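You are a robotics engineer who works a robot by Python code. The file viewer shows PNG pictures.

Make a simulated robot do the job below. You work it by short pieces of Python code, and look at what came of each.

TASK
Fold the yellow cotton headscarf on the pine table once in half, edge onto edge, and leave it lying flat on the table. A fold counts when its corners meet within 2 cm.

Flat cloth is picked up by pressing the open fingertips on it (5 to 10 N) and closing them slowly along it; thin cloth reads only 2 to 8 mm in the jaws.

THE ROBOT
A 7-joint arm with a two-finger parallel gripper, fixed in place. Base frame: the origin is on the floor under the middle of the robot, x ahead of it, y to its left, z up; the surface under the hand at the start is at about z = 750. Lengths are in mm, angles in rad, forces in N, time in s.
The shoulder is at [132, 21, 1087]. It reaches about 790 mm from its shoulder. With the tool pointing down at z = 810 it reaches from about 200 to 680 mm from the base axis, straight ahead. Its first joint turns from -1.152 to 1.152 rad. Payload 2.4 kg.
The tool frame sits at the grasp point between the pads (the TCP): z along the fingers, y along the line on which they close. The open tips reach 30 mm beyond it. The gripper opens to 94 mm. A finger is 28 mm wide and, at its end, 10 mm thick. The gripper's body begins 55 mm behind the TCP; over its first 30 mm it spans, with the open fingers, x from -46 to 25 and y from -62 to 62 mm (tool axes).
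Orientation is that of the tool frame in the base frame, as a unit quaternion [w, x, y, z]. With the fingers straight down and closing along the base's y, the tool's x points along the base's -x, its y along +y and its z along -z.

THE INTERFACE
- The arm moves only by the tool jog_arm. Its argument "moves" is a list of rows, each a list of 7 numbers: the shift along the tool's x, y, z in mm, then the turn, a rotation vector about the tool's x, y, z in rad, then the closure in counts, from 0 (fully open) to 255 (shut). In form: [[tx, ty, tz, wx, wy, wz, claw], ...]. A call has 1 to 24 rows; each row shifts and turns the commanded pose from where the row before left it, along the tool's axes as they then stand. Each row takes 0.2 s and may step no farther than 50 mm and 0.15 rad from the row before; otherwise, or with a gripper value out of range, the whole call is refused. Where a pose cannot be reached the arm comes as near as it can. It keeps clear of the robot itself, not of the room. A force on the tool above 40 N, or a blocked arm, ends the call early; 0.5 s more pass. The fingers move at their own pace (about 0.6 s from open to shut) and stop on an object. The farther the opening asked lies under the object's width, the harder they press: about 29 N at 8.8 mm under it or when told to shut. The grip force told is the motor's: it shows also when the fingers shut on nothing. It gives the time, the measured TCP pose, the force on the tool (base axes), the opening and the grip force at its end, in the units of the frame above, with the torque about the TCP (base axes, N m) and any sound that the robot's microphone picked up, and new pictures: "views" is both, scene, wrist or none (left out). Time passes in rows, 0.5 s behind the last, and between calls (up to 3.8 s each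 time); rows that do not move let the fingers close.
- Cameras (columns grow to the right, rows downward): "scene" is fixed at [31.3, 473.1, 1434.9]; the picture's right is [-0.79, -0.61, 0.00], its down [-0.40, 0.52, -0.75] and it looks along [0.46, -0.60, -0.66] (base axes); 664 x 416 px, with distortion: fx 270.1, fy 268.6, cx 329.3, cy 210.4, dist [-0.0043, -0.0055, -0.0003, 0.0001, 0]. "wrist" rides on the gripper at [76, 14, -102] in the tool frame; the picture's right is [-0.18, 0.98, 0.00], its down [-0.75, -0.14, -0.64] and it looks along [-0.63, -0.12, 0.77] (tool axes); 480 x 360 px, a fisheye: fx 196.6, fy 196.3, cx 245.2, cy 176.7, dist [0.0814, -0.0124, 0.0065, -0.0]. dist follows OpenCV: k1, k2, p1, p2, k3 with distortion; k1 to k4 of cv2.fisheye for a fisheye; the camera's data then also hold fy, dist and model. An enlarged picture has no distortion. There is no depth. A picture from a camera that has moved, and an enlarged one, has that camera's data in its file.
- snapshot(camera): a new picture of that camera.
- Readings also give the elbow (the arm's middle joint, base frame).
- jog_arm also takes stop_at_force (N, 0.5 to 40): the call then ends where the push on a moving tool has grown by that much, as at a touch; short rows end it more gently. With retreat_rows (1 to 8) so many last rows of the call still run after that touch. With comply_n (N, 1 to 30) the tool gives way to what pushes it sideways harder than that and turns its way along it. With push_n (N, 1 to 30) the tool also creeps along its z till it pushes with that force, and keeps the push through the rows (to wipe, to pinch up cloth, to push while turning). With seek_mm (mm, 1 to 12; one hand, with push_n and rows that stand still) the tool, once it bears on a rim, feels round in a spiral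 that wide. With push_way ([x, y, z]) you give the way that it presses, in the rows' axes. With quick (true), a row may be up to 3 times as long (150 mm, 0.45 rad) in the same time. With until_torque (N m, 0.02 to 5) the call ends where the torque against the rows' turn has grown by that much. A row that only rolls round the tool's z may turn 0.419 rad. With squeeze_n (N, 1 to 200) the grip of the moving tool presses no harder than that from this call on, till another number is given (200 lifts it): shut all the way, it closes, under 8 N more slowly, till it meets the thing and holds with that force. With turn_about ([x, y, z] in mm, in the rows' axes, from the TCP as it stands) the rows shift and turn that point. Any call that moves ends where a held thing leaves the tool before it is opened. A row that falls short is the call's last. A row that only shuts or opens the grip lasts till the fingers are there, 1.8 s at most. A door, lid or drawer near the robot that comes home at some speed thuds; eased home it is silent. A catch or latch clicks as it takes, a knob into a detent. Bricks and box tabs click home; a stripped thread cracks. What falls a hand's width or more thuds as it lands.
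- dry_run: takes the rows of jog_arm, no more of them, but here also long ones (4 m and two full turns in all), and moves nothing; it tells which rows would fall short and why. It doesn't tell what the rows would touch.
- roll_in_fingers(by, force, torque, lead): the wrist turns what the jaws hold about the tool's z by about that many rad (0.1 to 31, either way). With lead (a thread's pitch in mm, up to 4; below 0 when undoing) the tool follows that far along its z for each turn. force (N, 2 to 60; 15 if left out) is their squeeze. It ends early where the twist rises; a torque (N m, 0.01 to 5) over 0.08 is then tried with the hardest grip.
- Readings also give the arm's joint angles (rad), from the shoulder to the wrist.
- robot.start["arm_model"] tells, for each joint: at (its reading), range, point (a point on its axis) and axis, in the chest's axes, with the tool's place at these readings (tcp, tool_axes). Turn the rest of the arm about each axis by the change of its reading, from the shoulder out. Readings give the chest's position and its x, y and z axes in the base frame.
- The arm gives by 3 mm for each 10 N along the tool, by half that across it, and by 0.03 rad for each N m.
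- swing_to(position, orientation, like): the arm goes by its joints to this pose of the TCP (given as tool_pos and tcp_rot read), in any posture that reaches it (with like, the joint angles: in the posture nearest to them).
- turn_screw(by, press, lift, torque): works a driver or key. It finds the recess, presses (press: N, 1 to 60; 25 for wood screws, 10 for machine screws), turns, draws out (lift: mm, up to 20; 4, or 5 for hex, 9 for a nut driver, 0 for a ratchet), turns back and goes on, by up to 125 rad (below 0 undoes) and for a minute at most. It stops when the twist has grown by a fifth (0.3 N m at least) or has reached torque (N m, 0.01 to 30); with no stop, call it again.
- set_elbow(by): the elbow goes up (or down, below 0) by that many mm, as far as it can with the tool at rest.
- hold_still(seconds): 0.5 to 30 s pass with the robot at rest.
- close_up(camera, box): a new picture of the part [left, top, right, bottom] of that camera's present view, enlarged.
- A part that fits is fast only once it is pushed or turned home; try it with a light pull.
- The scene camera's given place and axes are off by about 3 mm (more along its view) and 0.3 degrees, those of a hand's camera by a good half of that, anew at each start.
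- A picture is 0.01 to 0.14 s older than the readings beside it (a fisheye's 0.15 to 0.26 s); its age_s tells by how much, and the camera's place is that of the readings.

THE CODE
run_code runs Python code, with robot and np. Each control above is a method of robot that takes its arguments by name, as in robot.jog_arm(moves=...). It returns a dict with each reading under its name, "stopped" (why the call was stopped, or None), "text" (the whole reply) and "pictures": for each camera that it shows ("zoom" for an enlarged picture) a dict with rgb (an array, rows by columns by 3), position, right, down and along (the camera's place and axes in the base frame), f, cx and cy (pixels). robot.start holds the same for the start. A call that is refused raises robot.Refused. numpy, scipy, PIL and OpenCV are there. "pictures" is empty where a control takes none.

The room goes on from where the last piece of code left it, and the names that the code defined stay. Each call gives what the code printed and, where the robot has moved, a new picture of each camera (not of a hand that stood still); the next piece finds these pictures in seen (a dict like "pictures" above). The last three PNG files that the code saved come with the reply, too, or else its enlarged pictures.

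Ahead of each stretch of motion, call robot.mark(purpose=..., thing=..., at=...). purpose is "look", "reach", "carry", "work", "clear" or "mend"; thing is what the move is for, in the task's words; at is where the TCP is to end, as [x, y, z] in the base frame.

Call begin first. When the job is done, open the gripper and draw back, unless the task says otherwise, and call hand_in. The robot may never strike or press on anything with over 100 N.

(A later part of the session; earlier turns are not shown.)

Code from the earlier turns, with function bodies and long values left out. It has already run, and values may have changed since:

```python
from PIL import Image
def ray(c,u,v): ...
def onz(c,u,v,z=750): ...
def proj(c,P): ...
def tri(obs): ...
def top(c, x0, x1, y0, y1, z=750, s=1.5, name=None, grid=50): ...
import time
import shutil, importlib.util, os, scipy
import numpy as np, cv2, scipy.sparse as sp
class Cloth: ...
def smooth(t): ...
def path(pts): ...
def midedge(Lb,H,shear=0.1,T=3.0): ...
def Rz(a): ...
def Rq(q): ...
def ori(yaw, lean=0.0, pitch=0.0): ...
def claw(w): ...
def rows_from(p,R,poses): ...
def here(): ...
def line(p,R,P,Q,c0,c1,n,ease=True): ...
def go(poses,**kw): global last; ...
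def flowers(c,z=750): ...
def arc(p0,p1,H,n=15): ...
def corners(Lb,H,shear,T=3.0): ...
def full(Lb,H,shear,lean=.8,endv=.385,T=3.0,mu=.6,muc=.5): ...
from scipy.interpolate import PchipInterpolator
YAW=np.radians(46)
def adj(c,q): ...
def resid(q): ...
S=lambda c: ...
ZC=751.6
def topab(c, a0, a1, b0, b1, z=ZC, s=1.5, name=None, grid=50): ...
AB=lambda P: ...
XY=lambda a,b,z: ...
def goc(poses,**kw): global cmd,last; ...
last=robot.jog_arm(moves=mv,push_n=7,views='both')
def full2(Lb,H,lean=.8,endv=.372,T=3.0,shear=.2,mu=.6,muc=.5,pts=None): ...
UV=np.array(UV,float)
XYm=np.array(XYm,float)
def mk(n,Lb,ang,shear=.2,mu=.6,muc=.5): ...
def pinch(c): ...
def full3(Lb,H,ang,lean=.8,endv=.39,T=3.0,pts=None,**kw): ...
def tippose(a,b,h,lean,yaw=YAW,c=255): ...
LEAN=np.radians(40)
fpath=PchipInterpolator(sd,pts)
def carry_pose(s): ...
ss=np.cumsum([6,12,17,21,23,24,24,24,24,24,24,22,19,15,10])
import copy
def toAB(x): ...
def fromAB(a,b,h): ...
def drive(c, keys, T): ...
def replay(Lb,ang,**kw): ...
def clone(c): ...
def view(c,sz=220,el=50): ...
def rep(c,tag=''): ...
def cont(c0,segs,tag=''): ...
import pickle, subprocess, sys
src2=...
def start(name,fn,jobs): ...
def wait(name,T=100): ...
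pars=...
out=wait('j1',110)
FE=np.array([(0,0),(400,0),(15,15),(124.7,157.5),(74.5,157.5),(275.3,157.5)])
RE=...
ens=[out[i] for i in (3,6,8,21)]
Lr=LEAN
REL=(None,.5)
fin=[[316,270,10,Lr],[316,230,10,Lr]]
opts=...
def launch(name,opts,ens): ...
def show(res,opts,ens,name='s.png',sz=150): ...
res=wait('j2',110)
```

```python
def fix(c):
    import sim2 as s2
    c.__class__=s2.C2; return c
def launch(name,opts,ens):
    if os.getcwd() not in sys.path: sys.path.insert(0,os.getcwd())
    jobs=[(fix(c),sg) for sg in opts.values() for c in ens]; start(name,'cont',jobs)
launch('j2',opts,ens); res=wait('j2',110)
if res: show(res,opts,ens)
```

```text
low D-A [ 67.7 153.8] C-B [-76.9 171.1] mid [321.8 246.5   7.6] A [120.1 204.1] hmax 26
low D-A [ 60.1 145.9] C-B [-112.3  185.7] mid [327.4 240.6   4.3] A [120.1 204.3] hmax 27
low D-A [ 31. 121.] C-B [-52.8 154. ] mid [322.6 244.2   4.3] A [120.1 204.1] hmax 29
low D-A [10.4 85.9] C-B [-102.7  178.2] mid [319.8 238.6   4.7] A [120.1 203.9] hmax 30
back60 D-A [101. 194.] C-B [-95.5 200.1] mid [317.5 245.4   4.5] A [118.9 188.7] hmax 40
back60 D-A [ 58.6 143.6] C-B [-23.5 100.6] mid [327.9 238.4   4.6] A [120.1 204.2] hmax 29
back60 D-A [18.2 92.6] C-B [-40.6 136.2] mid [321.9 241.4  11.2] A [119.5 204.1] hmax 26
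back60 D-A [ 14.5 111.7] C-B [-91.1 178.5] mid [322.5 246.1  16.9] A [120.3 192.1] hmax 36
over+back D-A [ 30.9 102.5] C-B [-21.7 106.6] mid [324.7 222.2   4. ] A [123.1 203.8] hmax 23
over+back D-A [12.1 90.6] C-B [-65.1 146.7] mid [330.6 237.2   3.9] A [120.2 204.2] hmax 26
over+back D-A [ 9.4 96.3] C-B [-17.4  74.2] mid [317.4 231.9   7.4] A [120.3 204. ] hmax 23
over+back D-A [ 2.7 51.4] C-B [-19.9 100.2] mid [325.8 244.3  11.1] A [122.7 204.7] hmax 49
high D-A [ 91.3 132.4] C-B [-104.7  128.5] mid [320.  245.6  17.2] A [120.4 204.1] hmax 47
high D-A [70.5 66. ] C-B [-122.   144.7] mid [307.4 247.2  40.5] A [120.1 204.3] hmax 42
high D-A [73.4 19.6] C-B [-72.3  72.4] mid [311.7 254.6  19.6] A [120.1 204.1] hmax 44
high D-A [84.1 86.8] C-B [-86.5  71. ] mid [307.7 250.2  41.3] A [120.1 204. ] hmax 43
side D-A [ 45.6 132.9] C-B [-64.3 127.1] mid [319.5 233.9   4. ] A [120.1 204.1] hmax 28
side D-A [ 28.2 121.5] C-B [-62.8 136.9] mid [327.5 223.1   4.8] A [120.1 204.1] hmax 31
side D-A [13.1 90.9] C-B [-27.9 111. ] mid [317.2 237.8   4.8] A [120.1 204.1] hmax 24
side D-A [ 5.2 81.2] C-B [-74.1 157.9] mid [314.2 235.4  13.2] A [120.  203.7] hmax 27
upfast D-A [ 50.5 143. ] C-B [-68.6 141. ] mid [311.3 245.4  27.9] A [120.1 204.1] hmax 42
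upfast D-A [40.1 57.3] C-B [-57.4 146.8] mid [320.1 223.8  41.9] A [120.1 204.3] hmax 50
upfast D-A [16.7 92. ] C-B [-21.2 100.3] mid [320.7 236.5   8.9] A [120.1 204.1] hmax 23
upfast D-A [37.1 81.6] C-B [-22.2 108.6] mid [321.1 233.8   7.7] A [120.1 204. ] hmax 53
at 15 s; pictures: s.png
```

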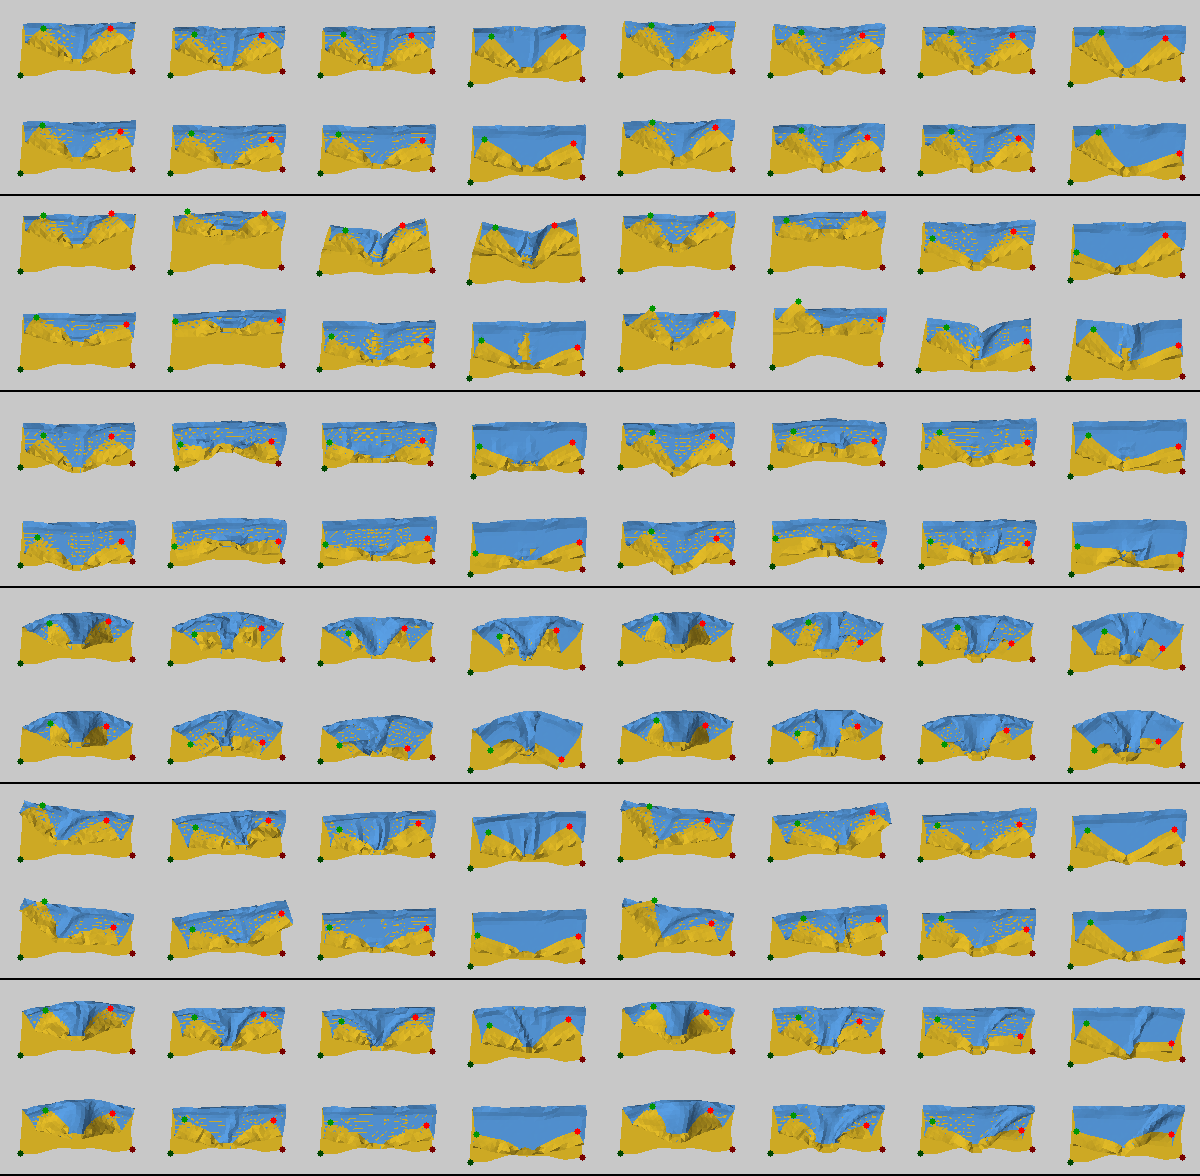

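```python
def tipnow():
    p,R=here(); t=p+30*R[:,2]; return np.r_[AB(t),t[2]-ZC]
print(tipnow())
cmd=[here()[0],ori(YAW,LEAN)]
poses=[tippose(a,b,h,LEAN) for a,b,h in [(317,296,27),(317,285,22),(316.5,272,18),(316.5,259,15.5),(316,248,14.5),(316,240,14),(316,236,14)]]
robot.mark(purpose='work',thing='yellow cotton headscarf',at=poses[-1][0].tolist())
r=goc(poses,views='both'); print(tipnow())
zs5=robot.close_up(camera='scene',box=[245,195,390,285])['pictures']['zoom']
Image.fromarray(zs5['rgb']).save('b.png')
topab(S(zs5),70,570,130,480,s=1.8,name='a.png');
```

```text
[317.1 301.5  29.8]
stopped: None
time: 17.2
tool_pos: [376.4, 69.8, 789.7]
tcp_rot: [0.131, -0.368, 0.866, -0.314]
ft_force: [0.0, -0.7, -1.1]
wrist_torque: [-0.02, 0.01, 0.03]
grip_width: 2.2
grip_force: 4.4
joint angles: [0.688, -1.618, 1.164, 1.977, -1.44, 0.695, 1.566]
elbow: [270.1, 137.3, 1211.3]
joints allow a turn about the tool's z of: [1.745, -5.061]
chest position: [0.1, 0.2, 1120.3]
chest axes: [[1.0, 0.0, 0.0], [0.0, 1.0, 0.0], [0.0, 0.0, 1.0]]
cmd [376.5  70.  788.6] ab [315.5 216.8]
[315.7 236.   15. ]
at 17 s; pictures: scene, wrist, b.png, a.png
```

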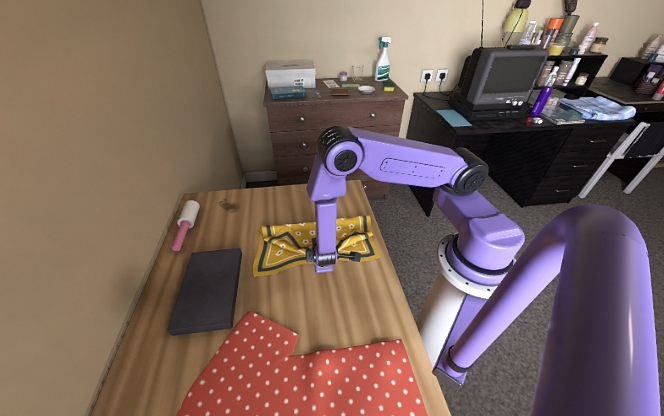

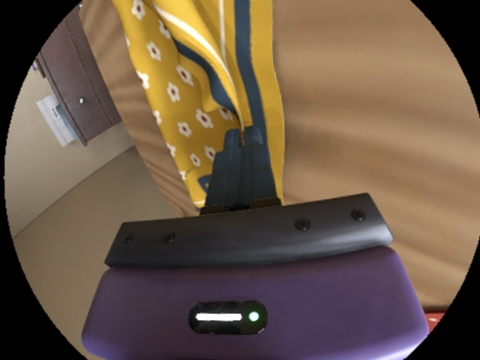

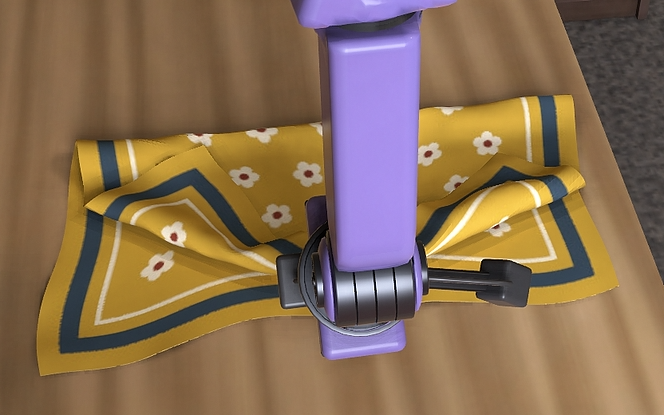

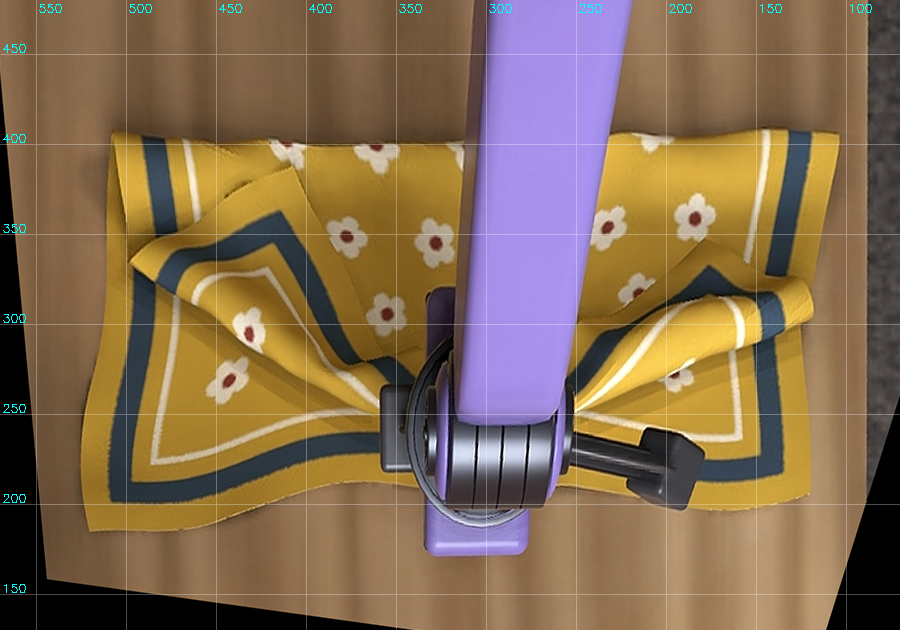

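```python
q1=robot.close_up(camera='scene',box=[252,218,322,268])['pictures']['zoom']
q2=robot.close_up(camera='scene',box=[318,212,388,262])['pictures']['zoom']
q3=robot.close_up(camera='wrist',box=[120,0,290,170])['pictures']['zoom']
q4=robot.close_up(camera='wrist',box=[160,130,250,220])['pictures']['zoom']
Image.fromarray(np.vstack([q1['rgb'],q2['rgb']])).save('b.png')
Image.fromarray(np.hstack([q3['rgb'],q4['rgb']])).save('c.png')
```

```text
at 17 s; pictures: b.png, c.png
```

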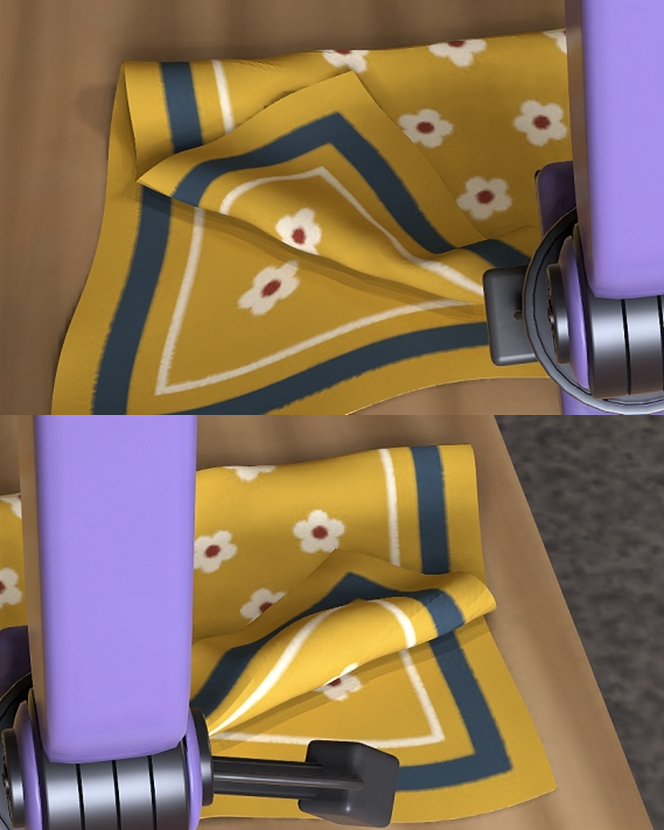

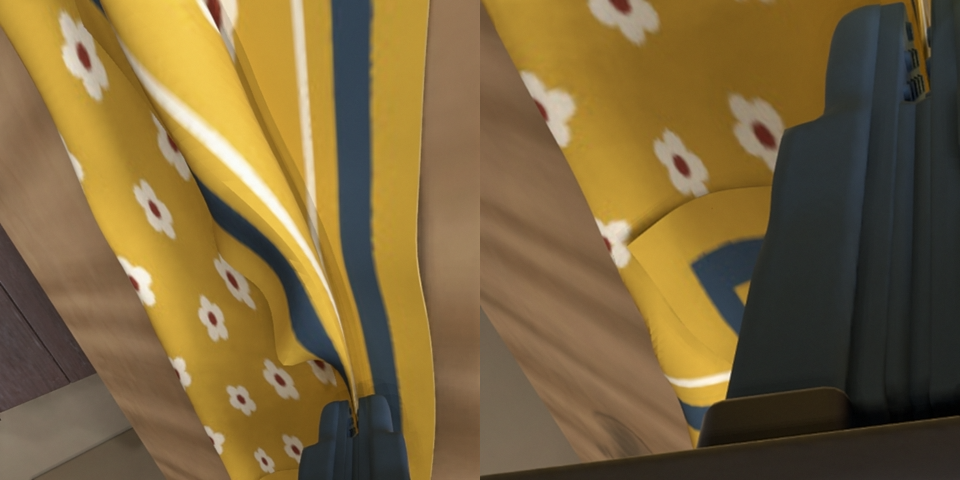

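```python
def T3(o,tag=''):
    P,e=tri(o); print(tag,AB(P),round(P[2]-ZC,1),np.round(e,1)); return P
T3([(S(q1),351,71),(q4,150,243)],'C')
T3([(S(q1),338,113),(q4,212,261)],'C blue')
T3([(S(q1),326,142),(q4,253,290)],'C blue in')
T3([(S(q1),426,127),(q4,200,163)],'fl15')
T3([(S(q1),485,197),(q4,284,136)],'fl9')
T3([(S(q2),337,134),(q3,106,62)],'D')
T3([(S(q2),320,117),(q3,84,56)],'fl12')
T3([(S(q2),213,136),(q3,154,209)],'fl13')
T3([(S(q1),542,122),(q3,241,399)],'fl14')
```

```text
C [406.7 374. ] 13.3 [0.4 0.4]
C blue [413.4 357.9] 5.0 [0.5 0.5]
C blue in [418.9 342.6] 4.0 [0.7 0.7]
fl15 [376.6 347.7] 1.6 [0.5 0.5]
fl9 [354.6 304.2] 1.8 [0.6 0.6]
D [182.6 350.1] -2.3 [4.8 4.8]
fl12 [184.5 356. ] 2.5 [0.2 0.2]
fl13 [232.8 349.9] 3.5 [0. 0.]
fl14 [327.4 342.2] 3.1 [0.3 0.3]
at 17 s; pictures: none, as the robot has not moved
```

```python
def blend(keys,n,start):
    # keys: rows a,b,h,lean,yaw,claw ; evenly timed spline, sampled n times
    K=np.array([start]+keys,float); f=PchipInterpolator(np.linspace(0,1,len(K)),K)
    return [tippose(k[0],k[1],k[2],k[3],k[4],k[5]) for k in f(np.arange(1,n+1)/n)]
sL,cL=np.sin(LEAN),np.cos(LEAN)
robot.mark(purpose='clear',thing='yellow cotton headscarf',at=tippose(316,205,62,LEAN)[0].tolist())
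poses=[tippose(316,236,14,LEAN,YAW,claw(18)),tippose(316,236+4*cL,14+4*sL,LEAN,YAW,claw(18)),tippose(316,236+7*cL,14+7*sL,LEAN,YAW,claw(18))]
for d in (6,16,29,44):
    poses.append(tippose(316,236+7*cL-d*sL,14+7*sL+d*cL,LEAN,YAW,claw(18)))
st=[316,236+7*cL-44*sL,14+7*sL+44*cL,LEAN,YAW,claw(18)]
YC=np.radians(23); LC=np.radians(13)
poses+=blend([[326,218,76,LEAN*.9,np.radians(43),claw(26)],[358,270,86,np.radians(26),np.radians(35),claw(38)],[395,330,76,np.radians(17),np.radians(27),claw(42)],[410,358,60,LC,YC,claw(42)]],10,st)
print(robot.dry_run(moves=rows_from(*cmd,poses))['text'])
r=goc(poses,views='both'); print(tipnow())
zs6=robot.close_up(camera='scene',box=[245,195,390,285])['pictures']['zoom']
Image.fromarray(zs6['rgb']).save('b.png')
topab(S(zs6),70,570,130,480,s=1.8,name='a.png');
```

```text
every row is in reach
stopped: None
time: 21.4
tool_pos: [539.0, 44.1, 843.6]
tcp_rot: [0.025, -0.199, 0.973, -0.112]
ft_force: [-0.2, 0.5, -0.5]
wrist_torque: [0.06, -0.02, -0.01]
grip_width: 41.2
grip_force: 0.1
joint angles: [0.384, -0.71, 1.005, 1.604, -0.442, 0.555, 0.304]
elbow: [370.2, 32.8, 1253.2]
joints allow a turn about the tool's z of: [2.618, -3.316]
chest position: [0.1, 0.2, 1120.3]
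chest axes: [[1.0, 0.0, 0.0], [0.0, 1.0, 0.0], [0.0, 0.0, 1.0]]
cmd [540.4  43.  840.8] ab [412.3 349.9]
[409.9 356.3  62.8]
at 21 s; pictures: scene, wrist, b.png, a.png
```

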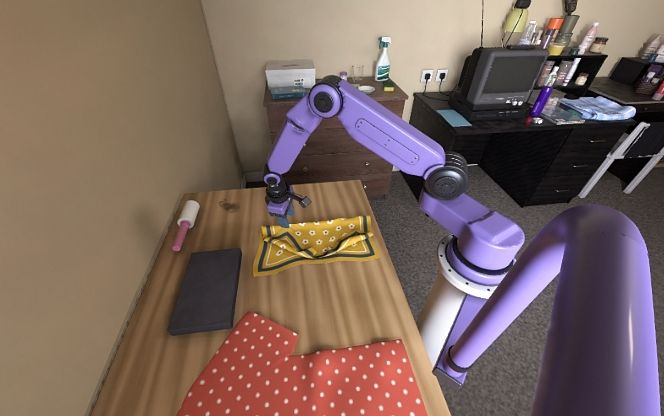

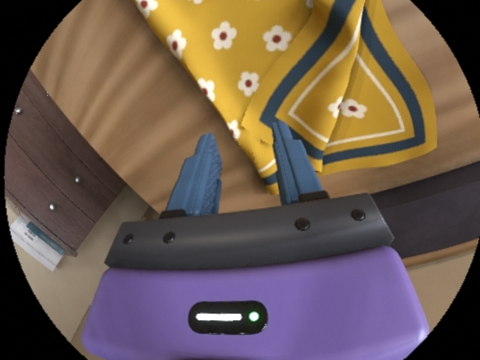

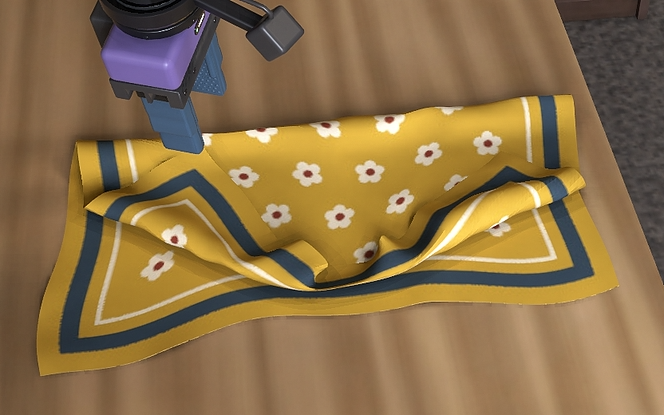

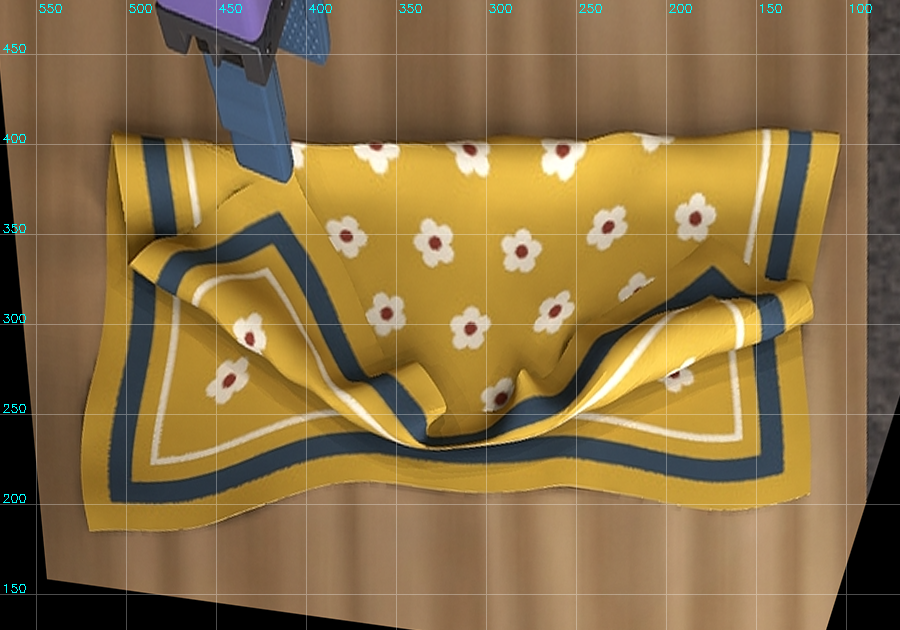

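```python
w1=robot.close_up(camera='wrist',box=[200,60,330,190])['pictures']['zoom']
w2=robot.close_up(camera='wrist',box=[200,0,400,200])['pictures']['zoom']
s1=robot.close_up(camera='scene',box=[300,228,345,268])['pictures']['zoom']
s2=robot.close_up(camera='scene',box=[335,215,385,255])['pictures']['zoom']
Image.fromarray(np.hstack([w1['rgb'],w2['rgb']])).save('a.png')
Image.fromarray(np.vstack([s1['rgb'],s2['rgb']])).save('b.png')
```

```text
at 21 s; pictures: a.png, b.png
```

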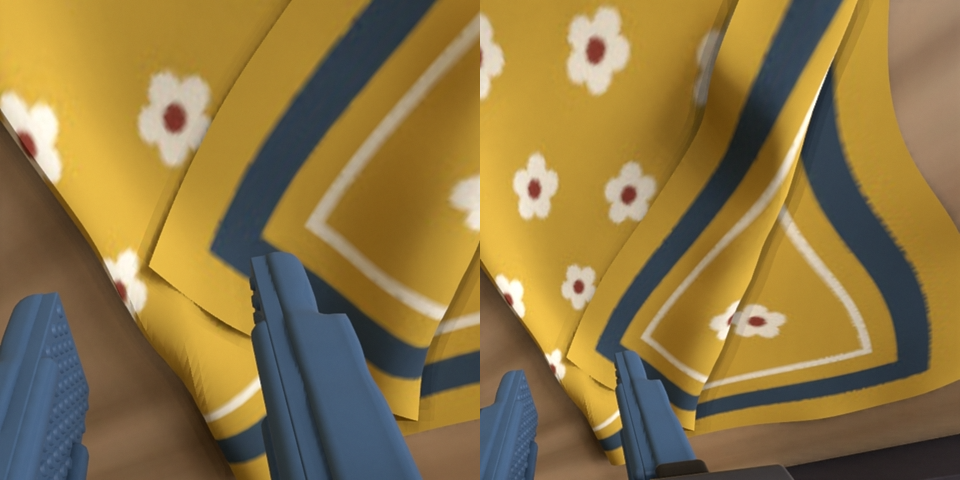

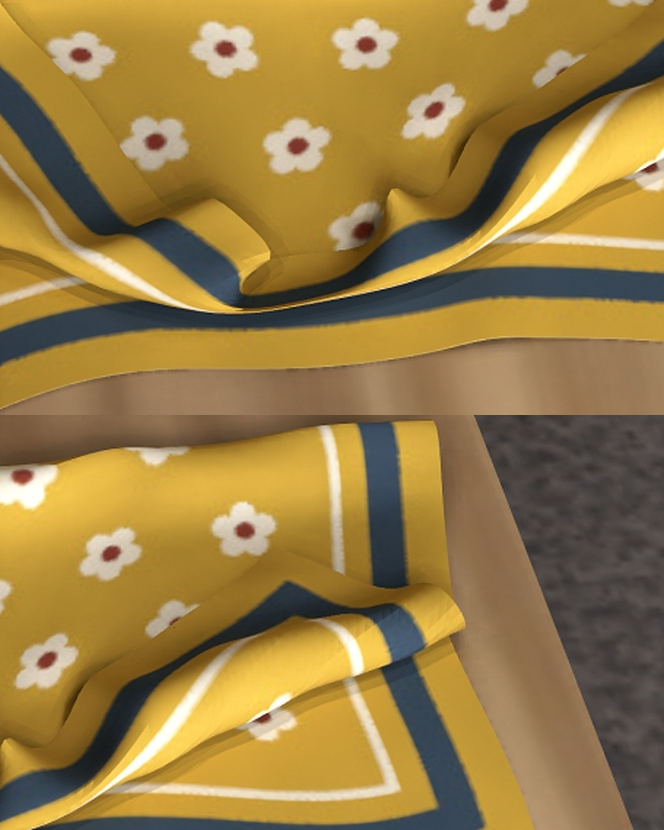

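```python
Ct=T3([(S(q1),351,71),(w1,149,265),(q4,150,243)],'C')
Cb=T3([(S(q1),338,113),(w1,210,250),(q4,212,261)],'C blue')
Ci=T3([(S(q1),326,142),(w1,261,237)],'C blue in')
Cw=T3([(S(q1),321,171),(w1,310,224)],'C white')
T3([(S(q1),426,127),(w1,174,118)],'fl15')
T3([(S(q1),457,44),(w1,25,143)],'fl20')
T3([(S(q1),344,52),(w1,123,290)],'fl21')
T3([(S(q1),136,182),(w1,418,420)],'mouth front')
T3([(S(q1),299,236),(w2,255,322)],'fl5')
# where the model says the finger tips are, in the wrist picture
p,R=here(); wd=last['grip_width']
im=w1['rgb'].copy()
for sy in (-1,1):
    for sx in (-14,14):
        for dy in (0,10):
            u,v=proj(w1,p+R@np.array([sx,sy*(wd/2+dy),30]))[0]; cv2.circle(im,(int(u),int(v)),2,(255,0,0),-1)
Image.fromarray(cv2.resize(im,None,fx=1.7,fy=1.7)).save('a.png')
```

```text
C [407.7 374.6] 13.1 [1.  1.5 0.8]
C blue [414.6 358.3] 4.9 [1.1 1.8 1. ]
C blue in [419.6 342.3] 3.8 [0.6 0.6]
C white [422.7 327.9] 2.1 [1.1 1.1]
fl15 [378.  349.6] -0.6 [1.1 1.1]
fl20 [361.2 389. ] 8.5 [0.7 0.7]
fl21 [410.7 385.2] 15.2 [1.6 1.6]
mouth front [496.4 321.4] 13.9 [1. 1.]
fl5 [430.8 279.7] 17.4 [1.3 1.3]
at 21 s; pictures: a.png
```

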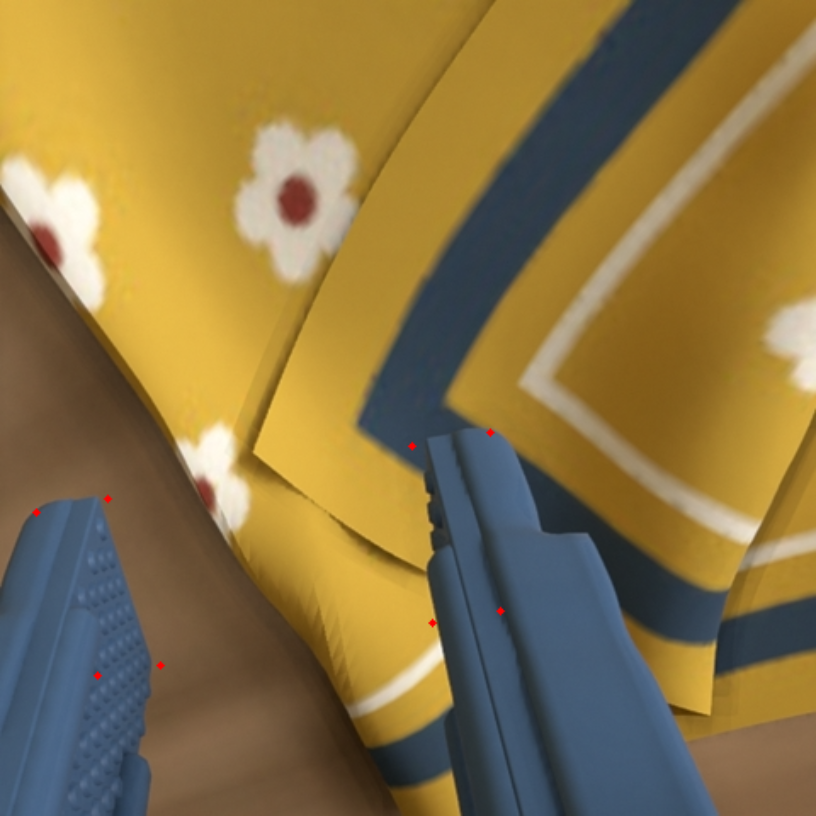

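```python
def tp(a,b,h,lean,yaw,c,pitch=0.):
    Q=ori(yaw,lean,pitch); return (XY(a,b,ZC+h)-30*Q[:,2],Q,c)
def blend(keys,n,start):
    K=np.array([start]+keys,float); f=PchipInterpolator(np.linspace(0,1,len(K)),K)
    return [tp(*k) for k in f(np.arange(1,n+1)/n)]
d2r=np.radians
st=[410,358,60,LC,YC,claw(42),0]
kC=[418.8,359.3,9.5,d2r(3),d2r(-23),claw(42),d2r(-10)]
poses=blend([[413,358.5,50,d2r(9),d2r(6),claw(42),d2r(-4)],[417.5,359,32,d2r(4.5),d2r(-17),claw(42),d2r(-9)],[418.8,359.3,16,d2r(3),d2r(-23),claw(42),d2r(-10)],kC],10,st)
poses+=[poses[-1]]
robot.mark(purpose='mend',thing='yellow cotton headscarf',at=poses[-1][0].tolist())
r=goc(poses,views='both'); print(tipnow())
w1=robot.close_up(camera='wrist',box=[185,75,315,205])['pictures']['zoom']
s1=robot.close_up(camera='scene',box=[255,205,320,260])['pictures']['zoom']
```

```text
Traceback (most recent call last):
  File "code37", line 13, in <module>
    r=goc(poses,views='both'); print(tipnow())
  File "code17", line 6, in goc
    last=robot.jog_arm(moves=rows_from(cmd[0],cmd[1],poses),**kw); log.append(last)
Refused: row 4 steps farther than a row can; nothing moved
at 21 s; pictures: scene, wrist
```

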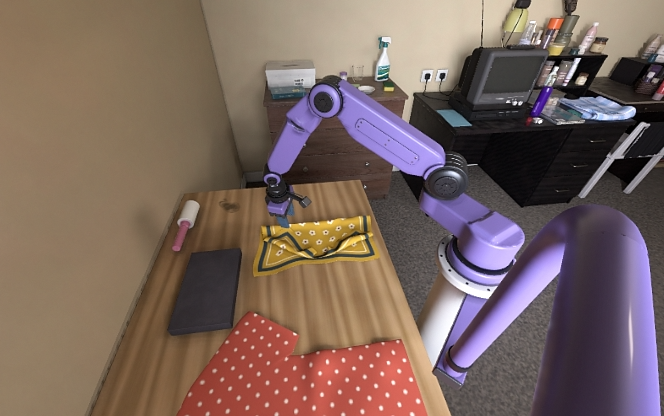

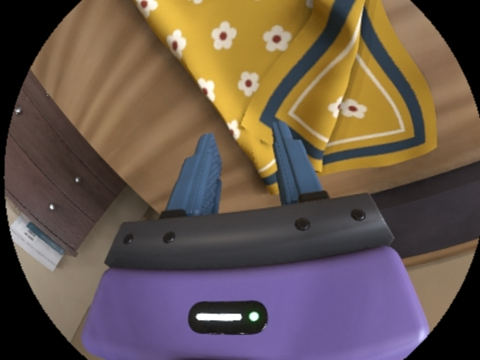

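```python
poses=blend([[413,358.5,50,d2r(9),d2r(6),claw(42),d2r(-4)],[417.5,359,32,d2r(4.5),d2r(-15),claw(42),d2r(-9)],[418.8,359.3,16,d2r(3),d2r(-23),claw(42),d2r(-10)],kC],13,st)
poses+=[poses[-1]]
print(max(np.linalg.norm(m[3:6]) for m in rows_from(*cmd,poses)))
robot.mark(purpose='mend',thing='yellow cotton headscarf',at=poses[-1][0].tolist())
r=goc(poses,views='both'); print(tipnow())
w1=robot.close_up(camera='wrist',box=[185,75,315,205])['pictures']['zoom']
s1=robot.close_up(camera='scene',box=[255,205,320,260])['pictures']['zoom']
```

```text
0.1319239547010262
stopped: None
time: 24.3
tool_pos: [545.5, 45.4, 791.6]
tcp_rot: [0.079, 0.199, 0.976, -0.044]
ft_force: [-0.4, -0.3, 0.1]
wrist_torque: [-0.03, 0.04, 0.03]
grip_width: 41.2
grip_force: 0.1
joint angles: [0.389, -0.682, 1.134, 1.573, -0.435, 0.368, 1.096]
elbow: [387.7, 29.9, 1221.0]
joints allow a turn about the tool's z of: [1.92, -4.014]
chest position: [0.1, 0.2, 1120.3]
chest axes: [[1.0, 0.0, 0.0], [0.0, 1.0, 0.0], [0.0, 0.0, 1.0]]
cmd [546.   45.5 790.6] ab [417.8 353.6]
[418.2 359.   10.5]
at 24 s; pictures: scene, wrist, 062_zoom.png, 063_zoom.png
```

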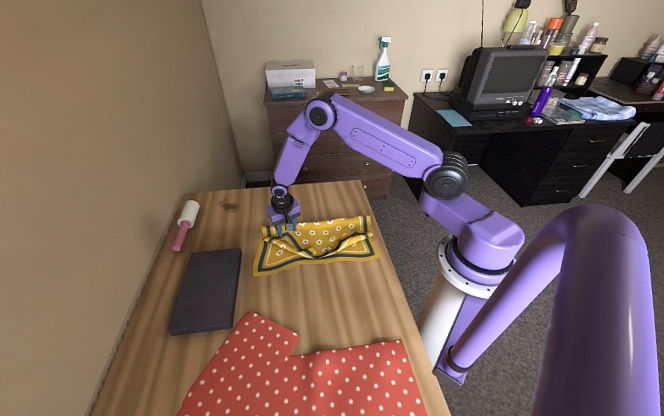

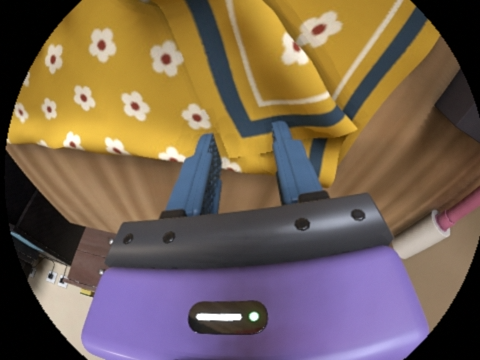

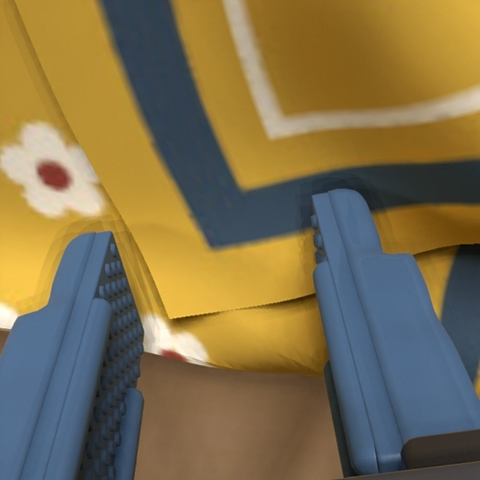

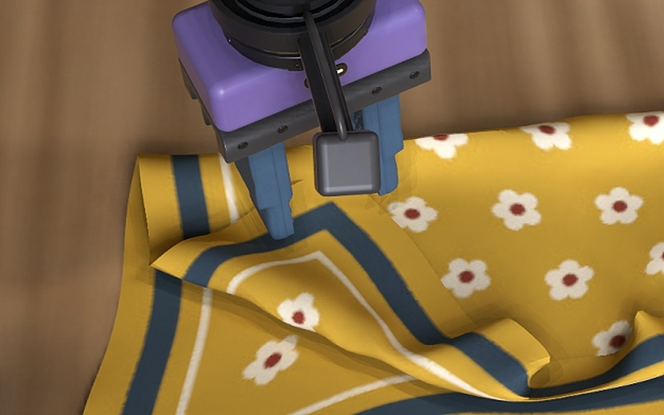

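```python
poses=[tp(418.6,359.0,h,d2r(l),d2r(-23),claw(42),d2r(-10)) for h,l in [(8.3,2.2),(7.2,1.4),(6.4,1),(5.7,1),(5,1),(4.3,1),(3.6,1),(2.9,1)]]
robot.mark(purpose='mend',thing='yellow cotton headscarf',at=poses[4][0].tolist())
r=goc(poses,stop_at_force=1.5,views='both'); print(tipnow())
w1=robot.close_up(camera='wrist',box=[185,75,315,205])['pictures']['zoom']
s1=robot.close_up(camera='scene',box=[255,205,320,260])['pictures']['zoom']
```

```text
stopped: None
time: 26.3
tool_pos: [544.3, 44.3, 784.6]
tcp_rot: [0.082, 0.2, 0.976, -0.026]
ft_force: [-0.5, 0.6, 0.8]
wrist_torque: [0.03, 0.0, -0.04]
grip_width: 41.2
grip_force: 0.0
joint angles: [0.4, -0.682, 1.145, 1.587, -0.414, 0.312, 1.077]
elbow: [386.2, 26.2, 1215.8]
joints allow a turn about the tool's z of: [1.92, -4.014]
chest position: [0.1, 0.2, 1120.3]
chest axes: [[1.0, 0.0, 0.0], [0.0, 1.0, 0.0], [0.0, 0.0, 1.0]]
cmd [545.3  44.7 784. ] ab [416.2 353.6]
[417.6 358.5   3.4]
at 26 s; pictures: scene, wrist, 066_zoom.png, 067_zoom.png
```

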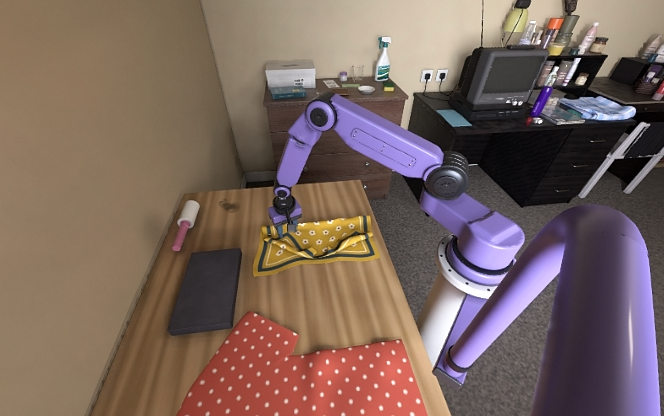

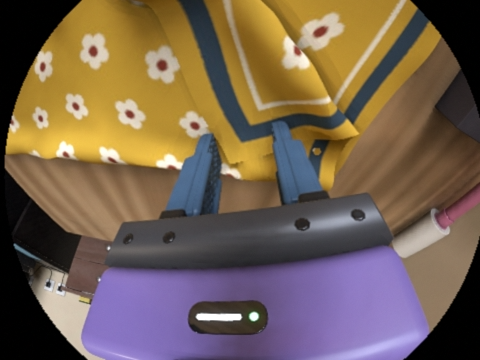

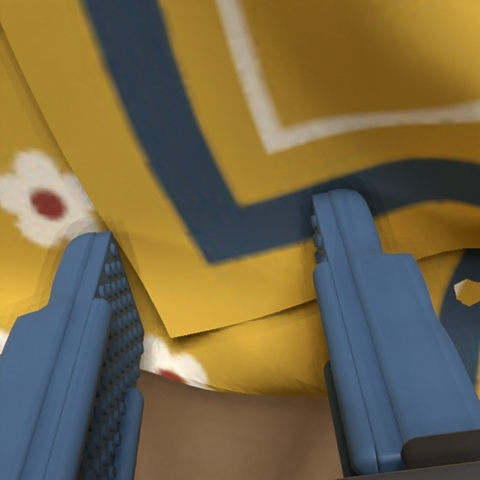

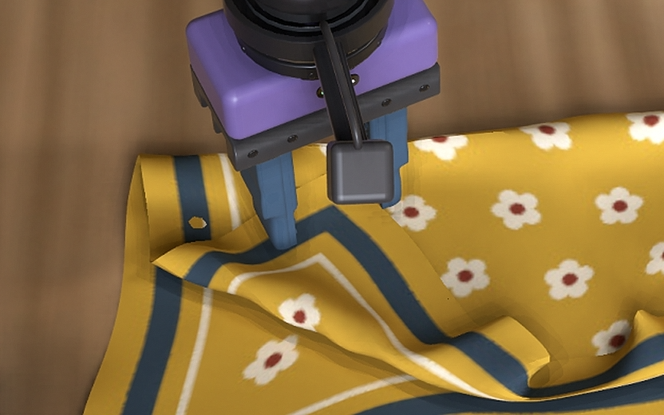

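```python
ey=np.array([0.927,-0.375]); c0=np.array([418.6,359.0])
poses=[tp(*(c0+ey*2*k),2.9+0.25*k,d2r(1),d2r(-23),claw(42-4*k),d2r(-10)) for k in range(1,6)]
robot.mark(purpose='mend',thing='yellow cotton headscarf',at=poses[-1][0].tolist())
r=goc(poses,views='both'); print(tipnow())
w1=robot.close_up(camera='wrist',box=[185,75,315,205])['pictures']['zoom']
s1=robot.close_up(camera='scene',box=[255,205,320,260])['pictures']['zoom']
```

```text
stopped: None
time: 27.6
tool_pos: [548.9, 53.1, 785.8]
tcp_rot: [0.081, 0.2, 0.976, -0.027]
ft_force: [0.3, 0.2, 0.6]
wrist_torque: [-0.01, 0.0, 0.02]
grip_width: 21.3
grip_force: 0.0
joint angles: [0.38, -0.675, 1.152, 1.562, -0.394, 0.333, 1.068]
elbow: [389.4, 34.3, 1212.5]
joints allow a turn about the tool's z of: [1.92, -4.014]
chest position: [0.1, 0.2, 1120.3]
chest axes: [[1.0, 0.0, 0.0], [0.0, 1.0, 0.0], [0.0, 0.0, 1.0]]
cmd [549.2  53.9 785.3] ab [425.7 350.6]
[427.  355.5   4.6]
at 28 s; pictures: scene, wrist, 070_zoom.png, 071_zoom.png
```

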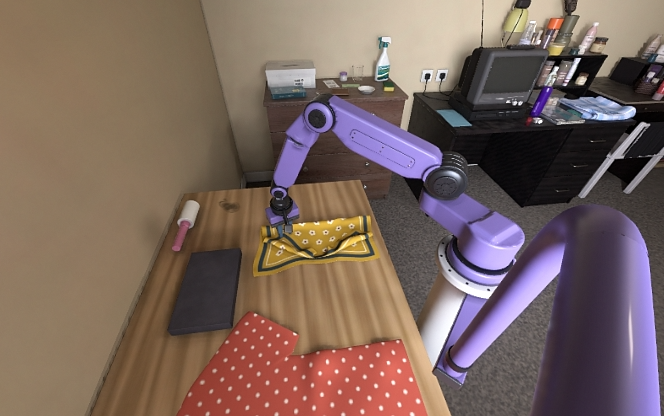

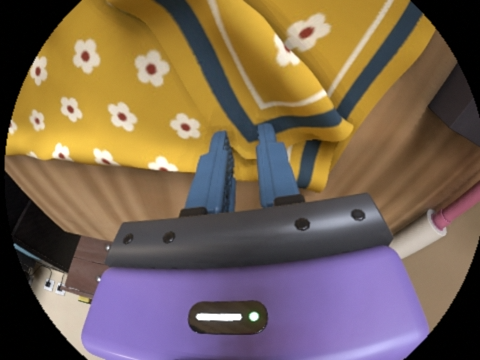

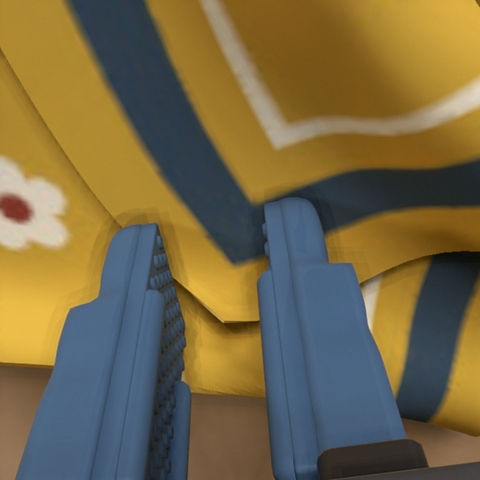

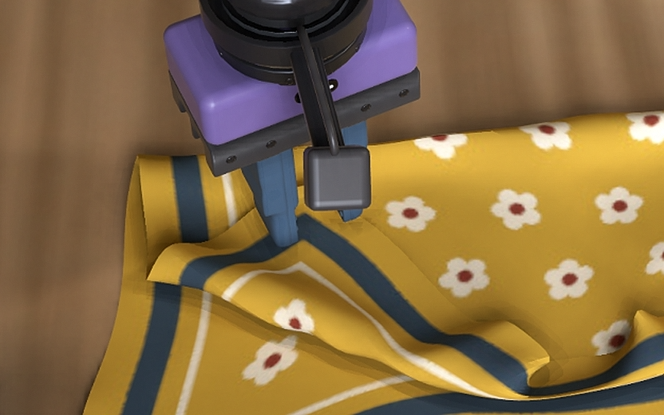

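```python
w2=robot.close_up(camera='wrist',box=[200,110,270,180])['pictures']['zoom']
s2=robot.close_up(camera='scene',box=[268,218,308,248])['pictures']['zoom']
im=w2['rgb'].astype(float); im=np.clip((im-im.mean())*1.6+im.mean()+15,0,255).astype(np.uint8)
Image.fromarray(cv2.resize(im,None,fx=1.7,fy=1.7,interpolation=cv2.INTER_CUBIC)).save('a.png')
Image.fromarray(s2['rgb']).save('b.png')
T3([(S(s1),302,213),(w1,234,264)],'blue')
T3([(S(s1),302,263),(w1,283,142)],'white')
for h in (3,6,9): print(h,AB(onz(w1,222,322,z=ZC+h)))
```

```text
blue [429.6 357.2] -0.3 [0.7 0.7]
white [430.7 321.8] 3.8 [1.8 1.8]
3 [430.5 374.2]
6 [429.9 371.3]
9 [429.2 368.4]
at 28 s; pictures: a.png, b.png
```

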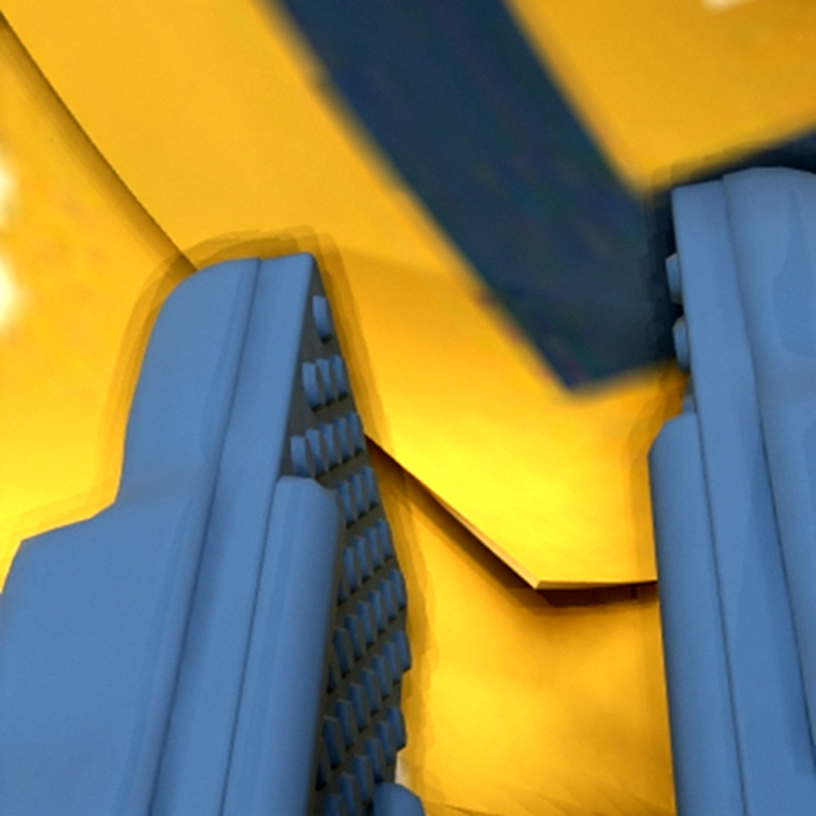

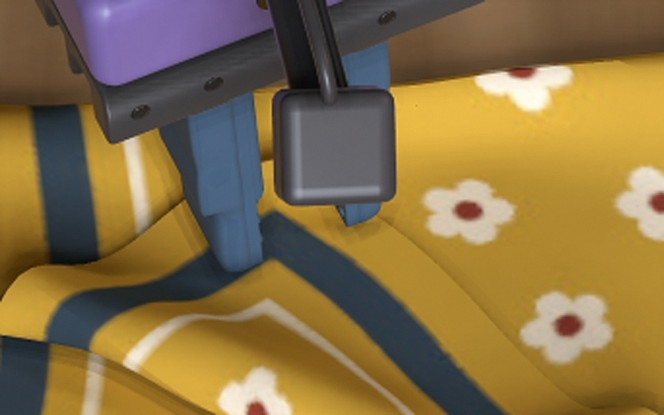

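```python
Y2=d2r(-10); PT=d2r(-5); LN=d2r(3); CW=claw(46)
st=[*(c0+ey*10),4.15,d2r(1),d2r(-23),claw(22),d2r(-10)]
poses=[tp(427,355.8,10,d2r(0),d2r(-21),claw(22),d2r(-9)),tp(429,355.4,16,d2r(0),d2r(-17),claw(34),d2r(-7.5)),tp(433,354,19,d2r(1),d2r(-13),CW,d2r(-6)),tp(435.7,352.9,17,d2r(2.5),Y2,CW,PT)]
poses+=[tp(435.7,352.9,h,LN,Y2,CW,PT) for h in (12.5,8.5,5.5,4,3,2.2,1.5,0.9)]
robot.mark(purpose='mend',thing='yellow cotton headscarf',at=poses[-2][0].tolist())
r=goc(poses,stop_at_force=3.5,views='both'); print(tipnow())
w1=robot.close_up(camera='wrist',box=[185,75,315,205])['pictures']['zoom']
s1=robot.close_up(camera='scene',box=[255,205,320,260])['pictures']['zoom']
```

```text
stopped: None
time: 30.4
tool_pos: [554.7, 60.8, 784.6]
tcp_rot: [0.04, 0.085, 0.995, -0.03]
ft_force: [0.8, 0.9, 2.5]
wrist_torque: [0.09, 0.0, -0.05]
grip_width: 46.2
grip_force: 0.7
joint angles: [0.34, -0.62, 1.183, 1.464, -0.195, 0.449, 0.627]
elbow: [394.3, 33.1, 1206.5]
joints allow a turn about the tool's z of: [2.443, -3.665]
chest position: [0.1, 0.2, 1120.3]
chest axes: [[1.0, 0.0, 0.0], [0.0, 1.0, 0.0], [0.0, 0.0, 1.0]]
cmd [555.3  60.5 782.3] ab [435.2 349.2]
[435.4 352.2   3.2]
at 30 s; pictures: scene, wrist, 076_zoom.png, 077_zoom.png
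```

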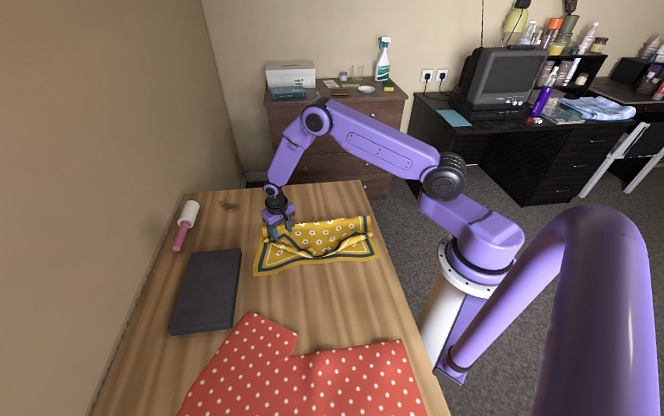

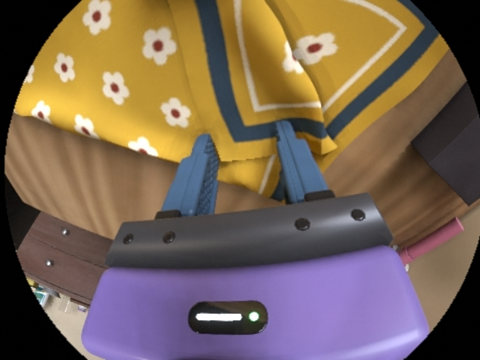

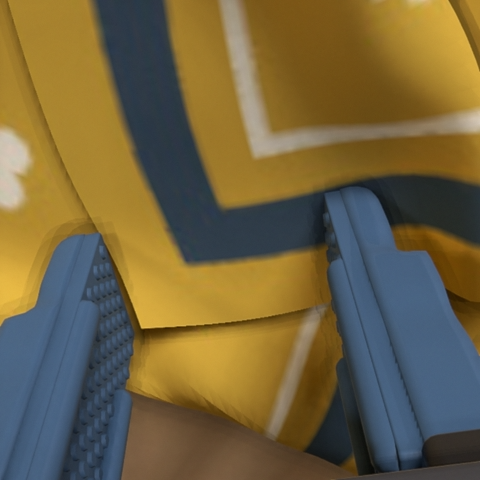

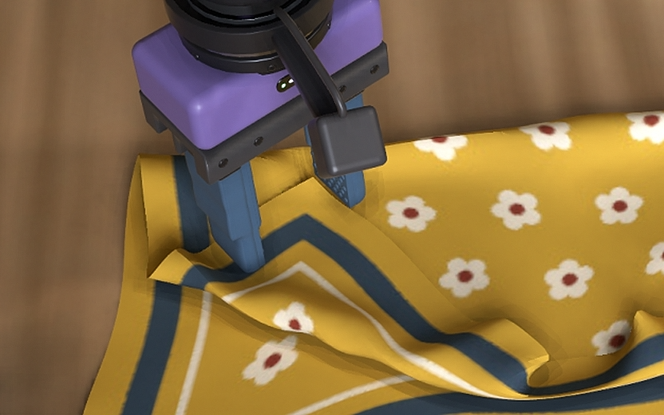

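```python
def shifted(base,dy,dz,c):
    P,Q=base; return (P+Q[:,1]*dy+np.array([0,0,dz]),Q,c)
base=(cmd[0].copy(),cmd[1].copy())
poses=[shifted(base,2*k,0,claw(46-4*k)) for k in range(1,9)]
robot.mark(purpose='mend',thing='yellow cotton headscarf',at=poses[-1][0].tolist())
r=goc(poses,views='both'); print(tipnow())
w1=robot.close_up(camera='wrist',box=[185,75,315,205])['pictures']['zoom']
s1=robot.close_up(camera='scene',box=[255,205,320,260])['pictures']['zoom']
```

```text
stopped: None
time: 32.3
tool_pos: [557.7, 75.8, 783.6]
tcp_rot: [0.04, 0.087, 0.995, -0.028]
ft_force: [-1.6, -1.0, 3.7]
wrist_torque: [0.02, 0.04, -0.02]
grip_width: 13.7
grip_force: 0.0
joint angles: [0.314, -0.616, 1.196, 1.435, -0.187, 0.464, 0.644]
elbow: [393.9, 40.7, 1202.3]
joints allow a turn about the tool's z of: [2.443, -3.665]
chest position: [-0.0, 0.2, 1120.3]
chest axes: [[1.0, 0.0, 0.0001], [0.0, 1.0, 0.0], [-0.0001, 0.0, 1.0]]
cmd [558.1  76.3 781.5] ab [448.  340.8]
[448.2 343.7   2.1]
at 32 s; pictures: scene, wrist, 080_zoom.png, 081_zoom.png
```

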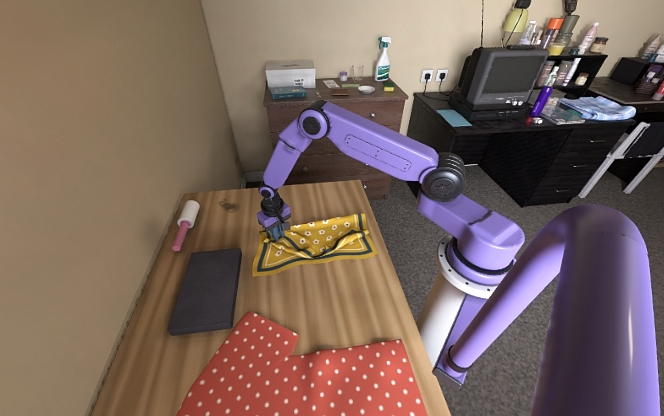

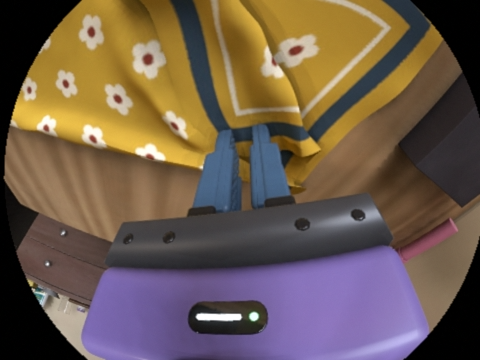

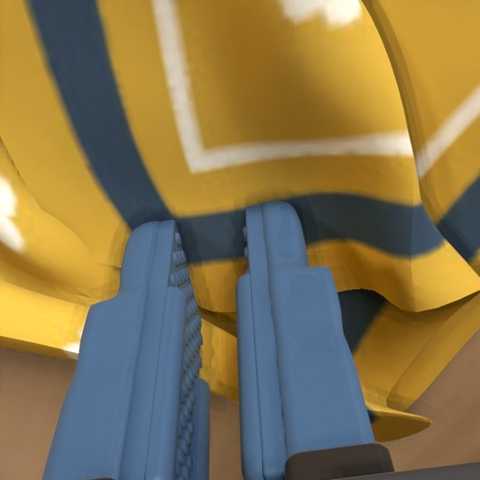

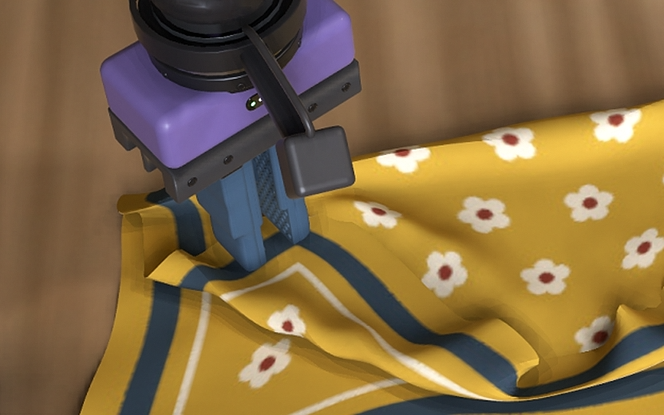

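```python
zs7=robot.close_up(camera='scene',box=[245,195,390,285])['pictures']['zoom']
Image.fromarray(zs7['rgb']).save('b.png')
topab(S(zs7),70,570,130,480,s=1.8,name='a.png');
w2=robot.close_up(camera='wrist',box=[200,105,320,205])['pictures']['zoom']
w3=robot.close_up(camera='wrist',box=[140,90,260,200])['pictures']['zoom']
Image.fromarray(np.hstack([w3['rgb'],w2['rgb']])).save('c.png')
```

```text
at 32 s; pictures: b.png, a.png, c.png
```

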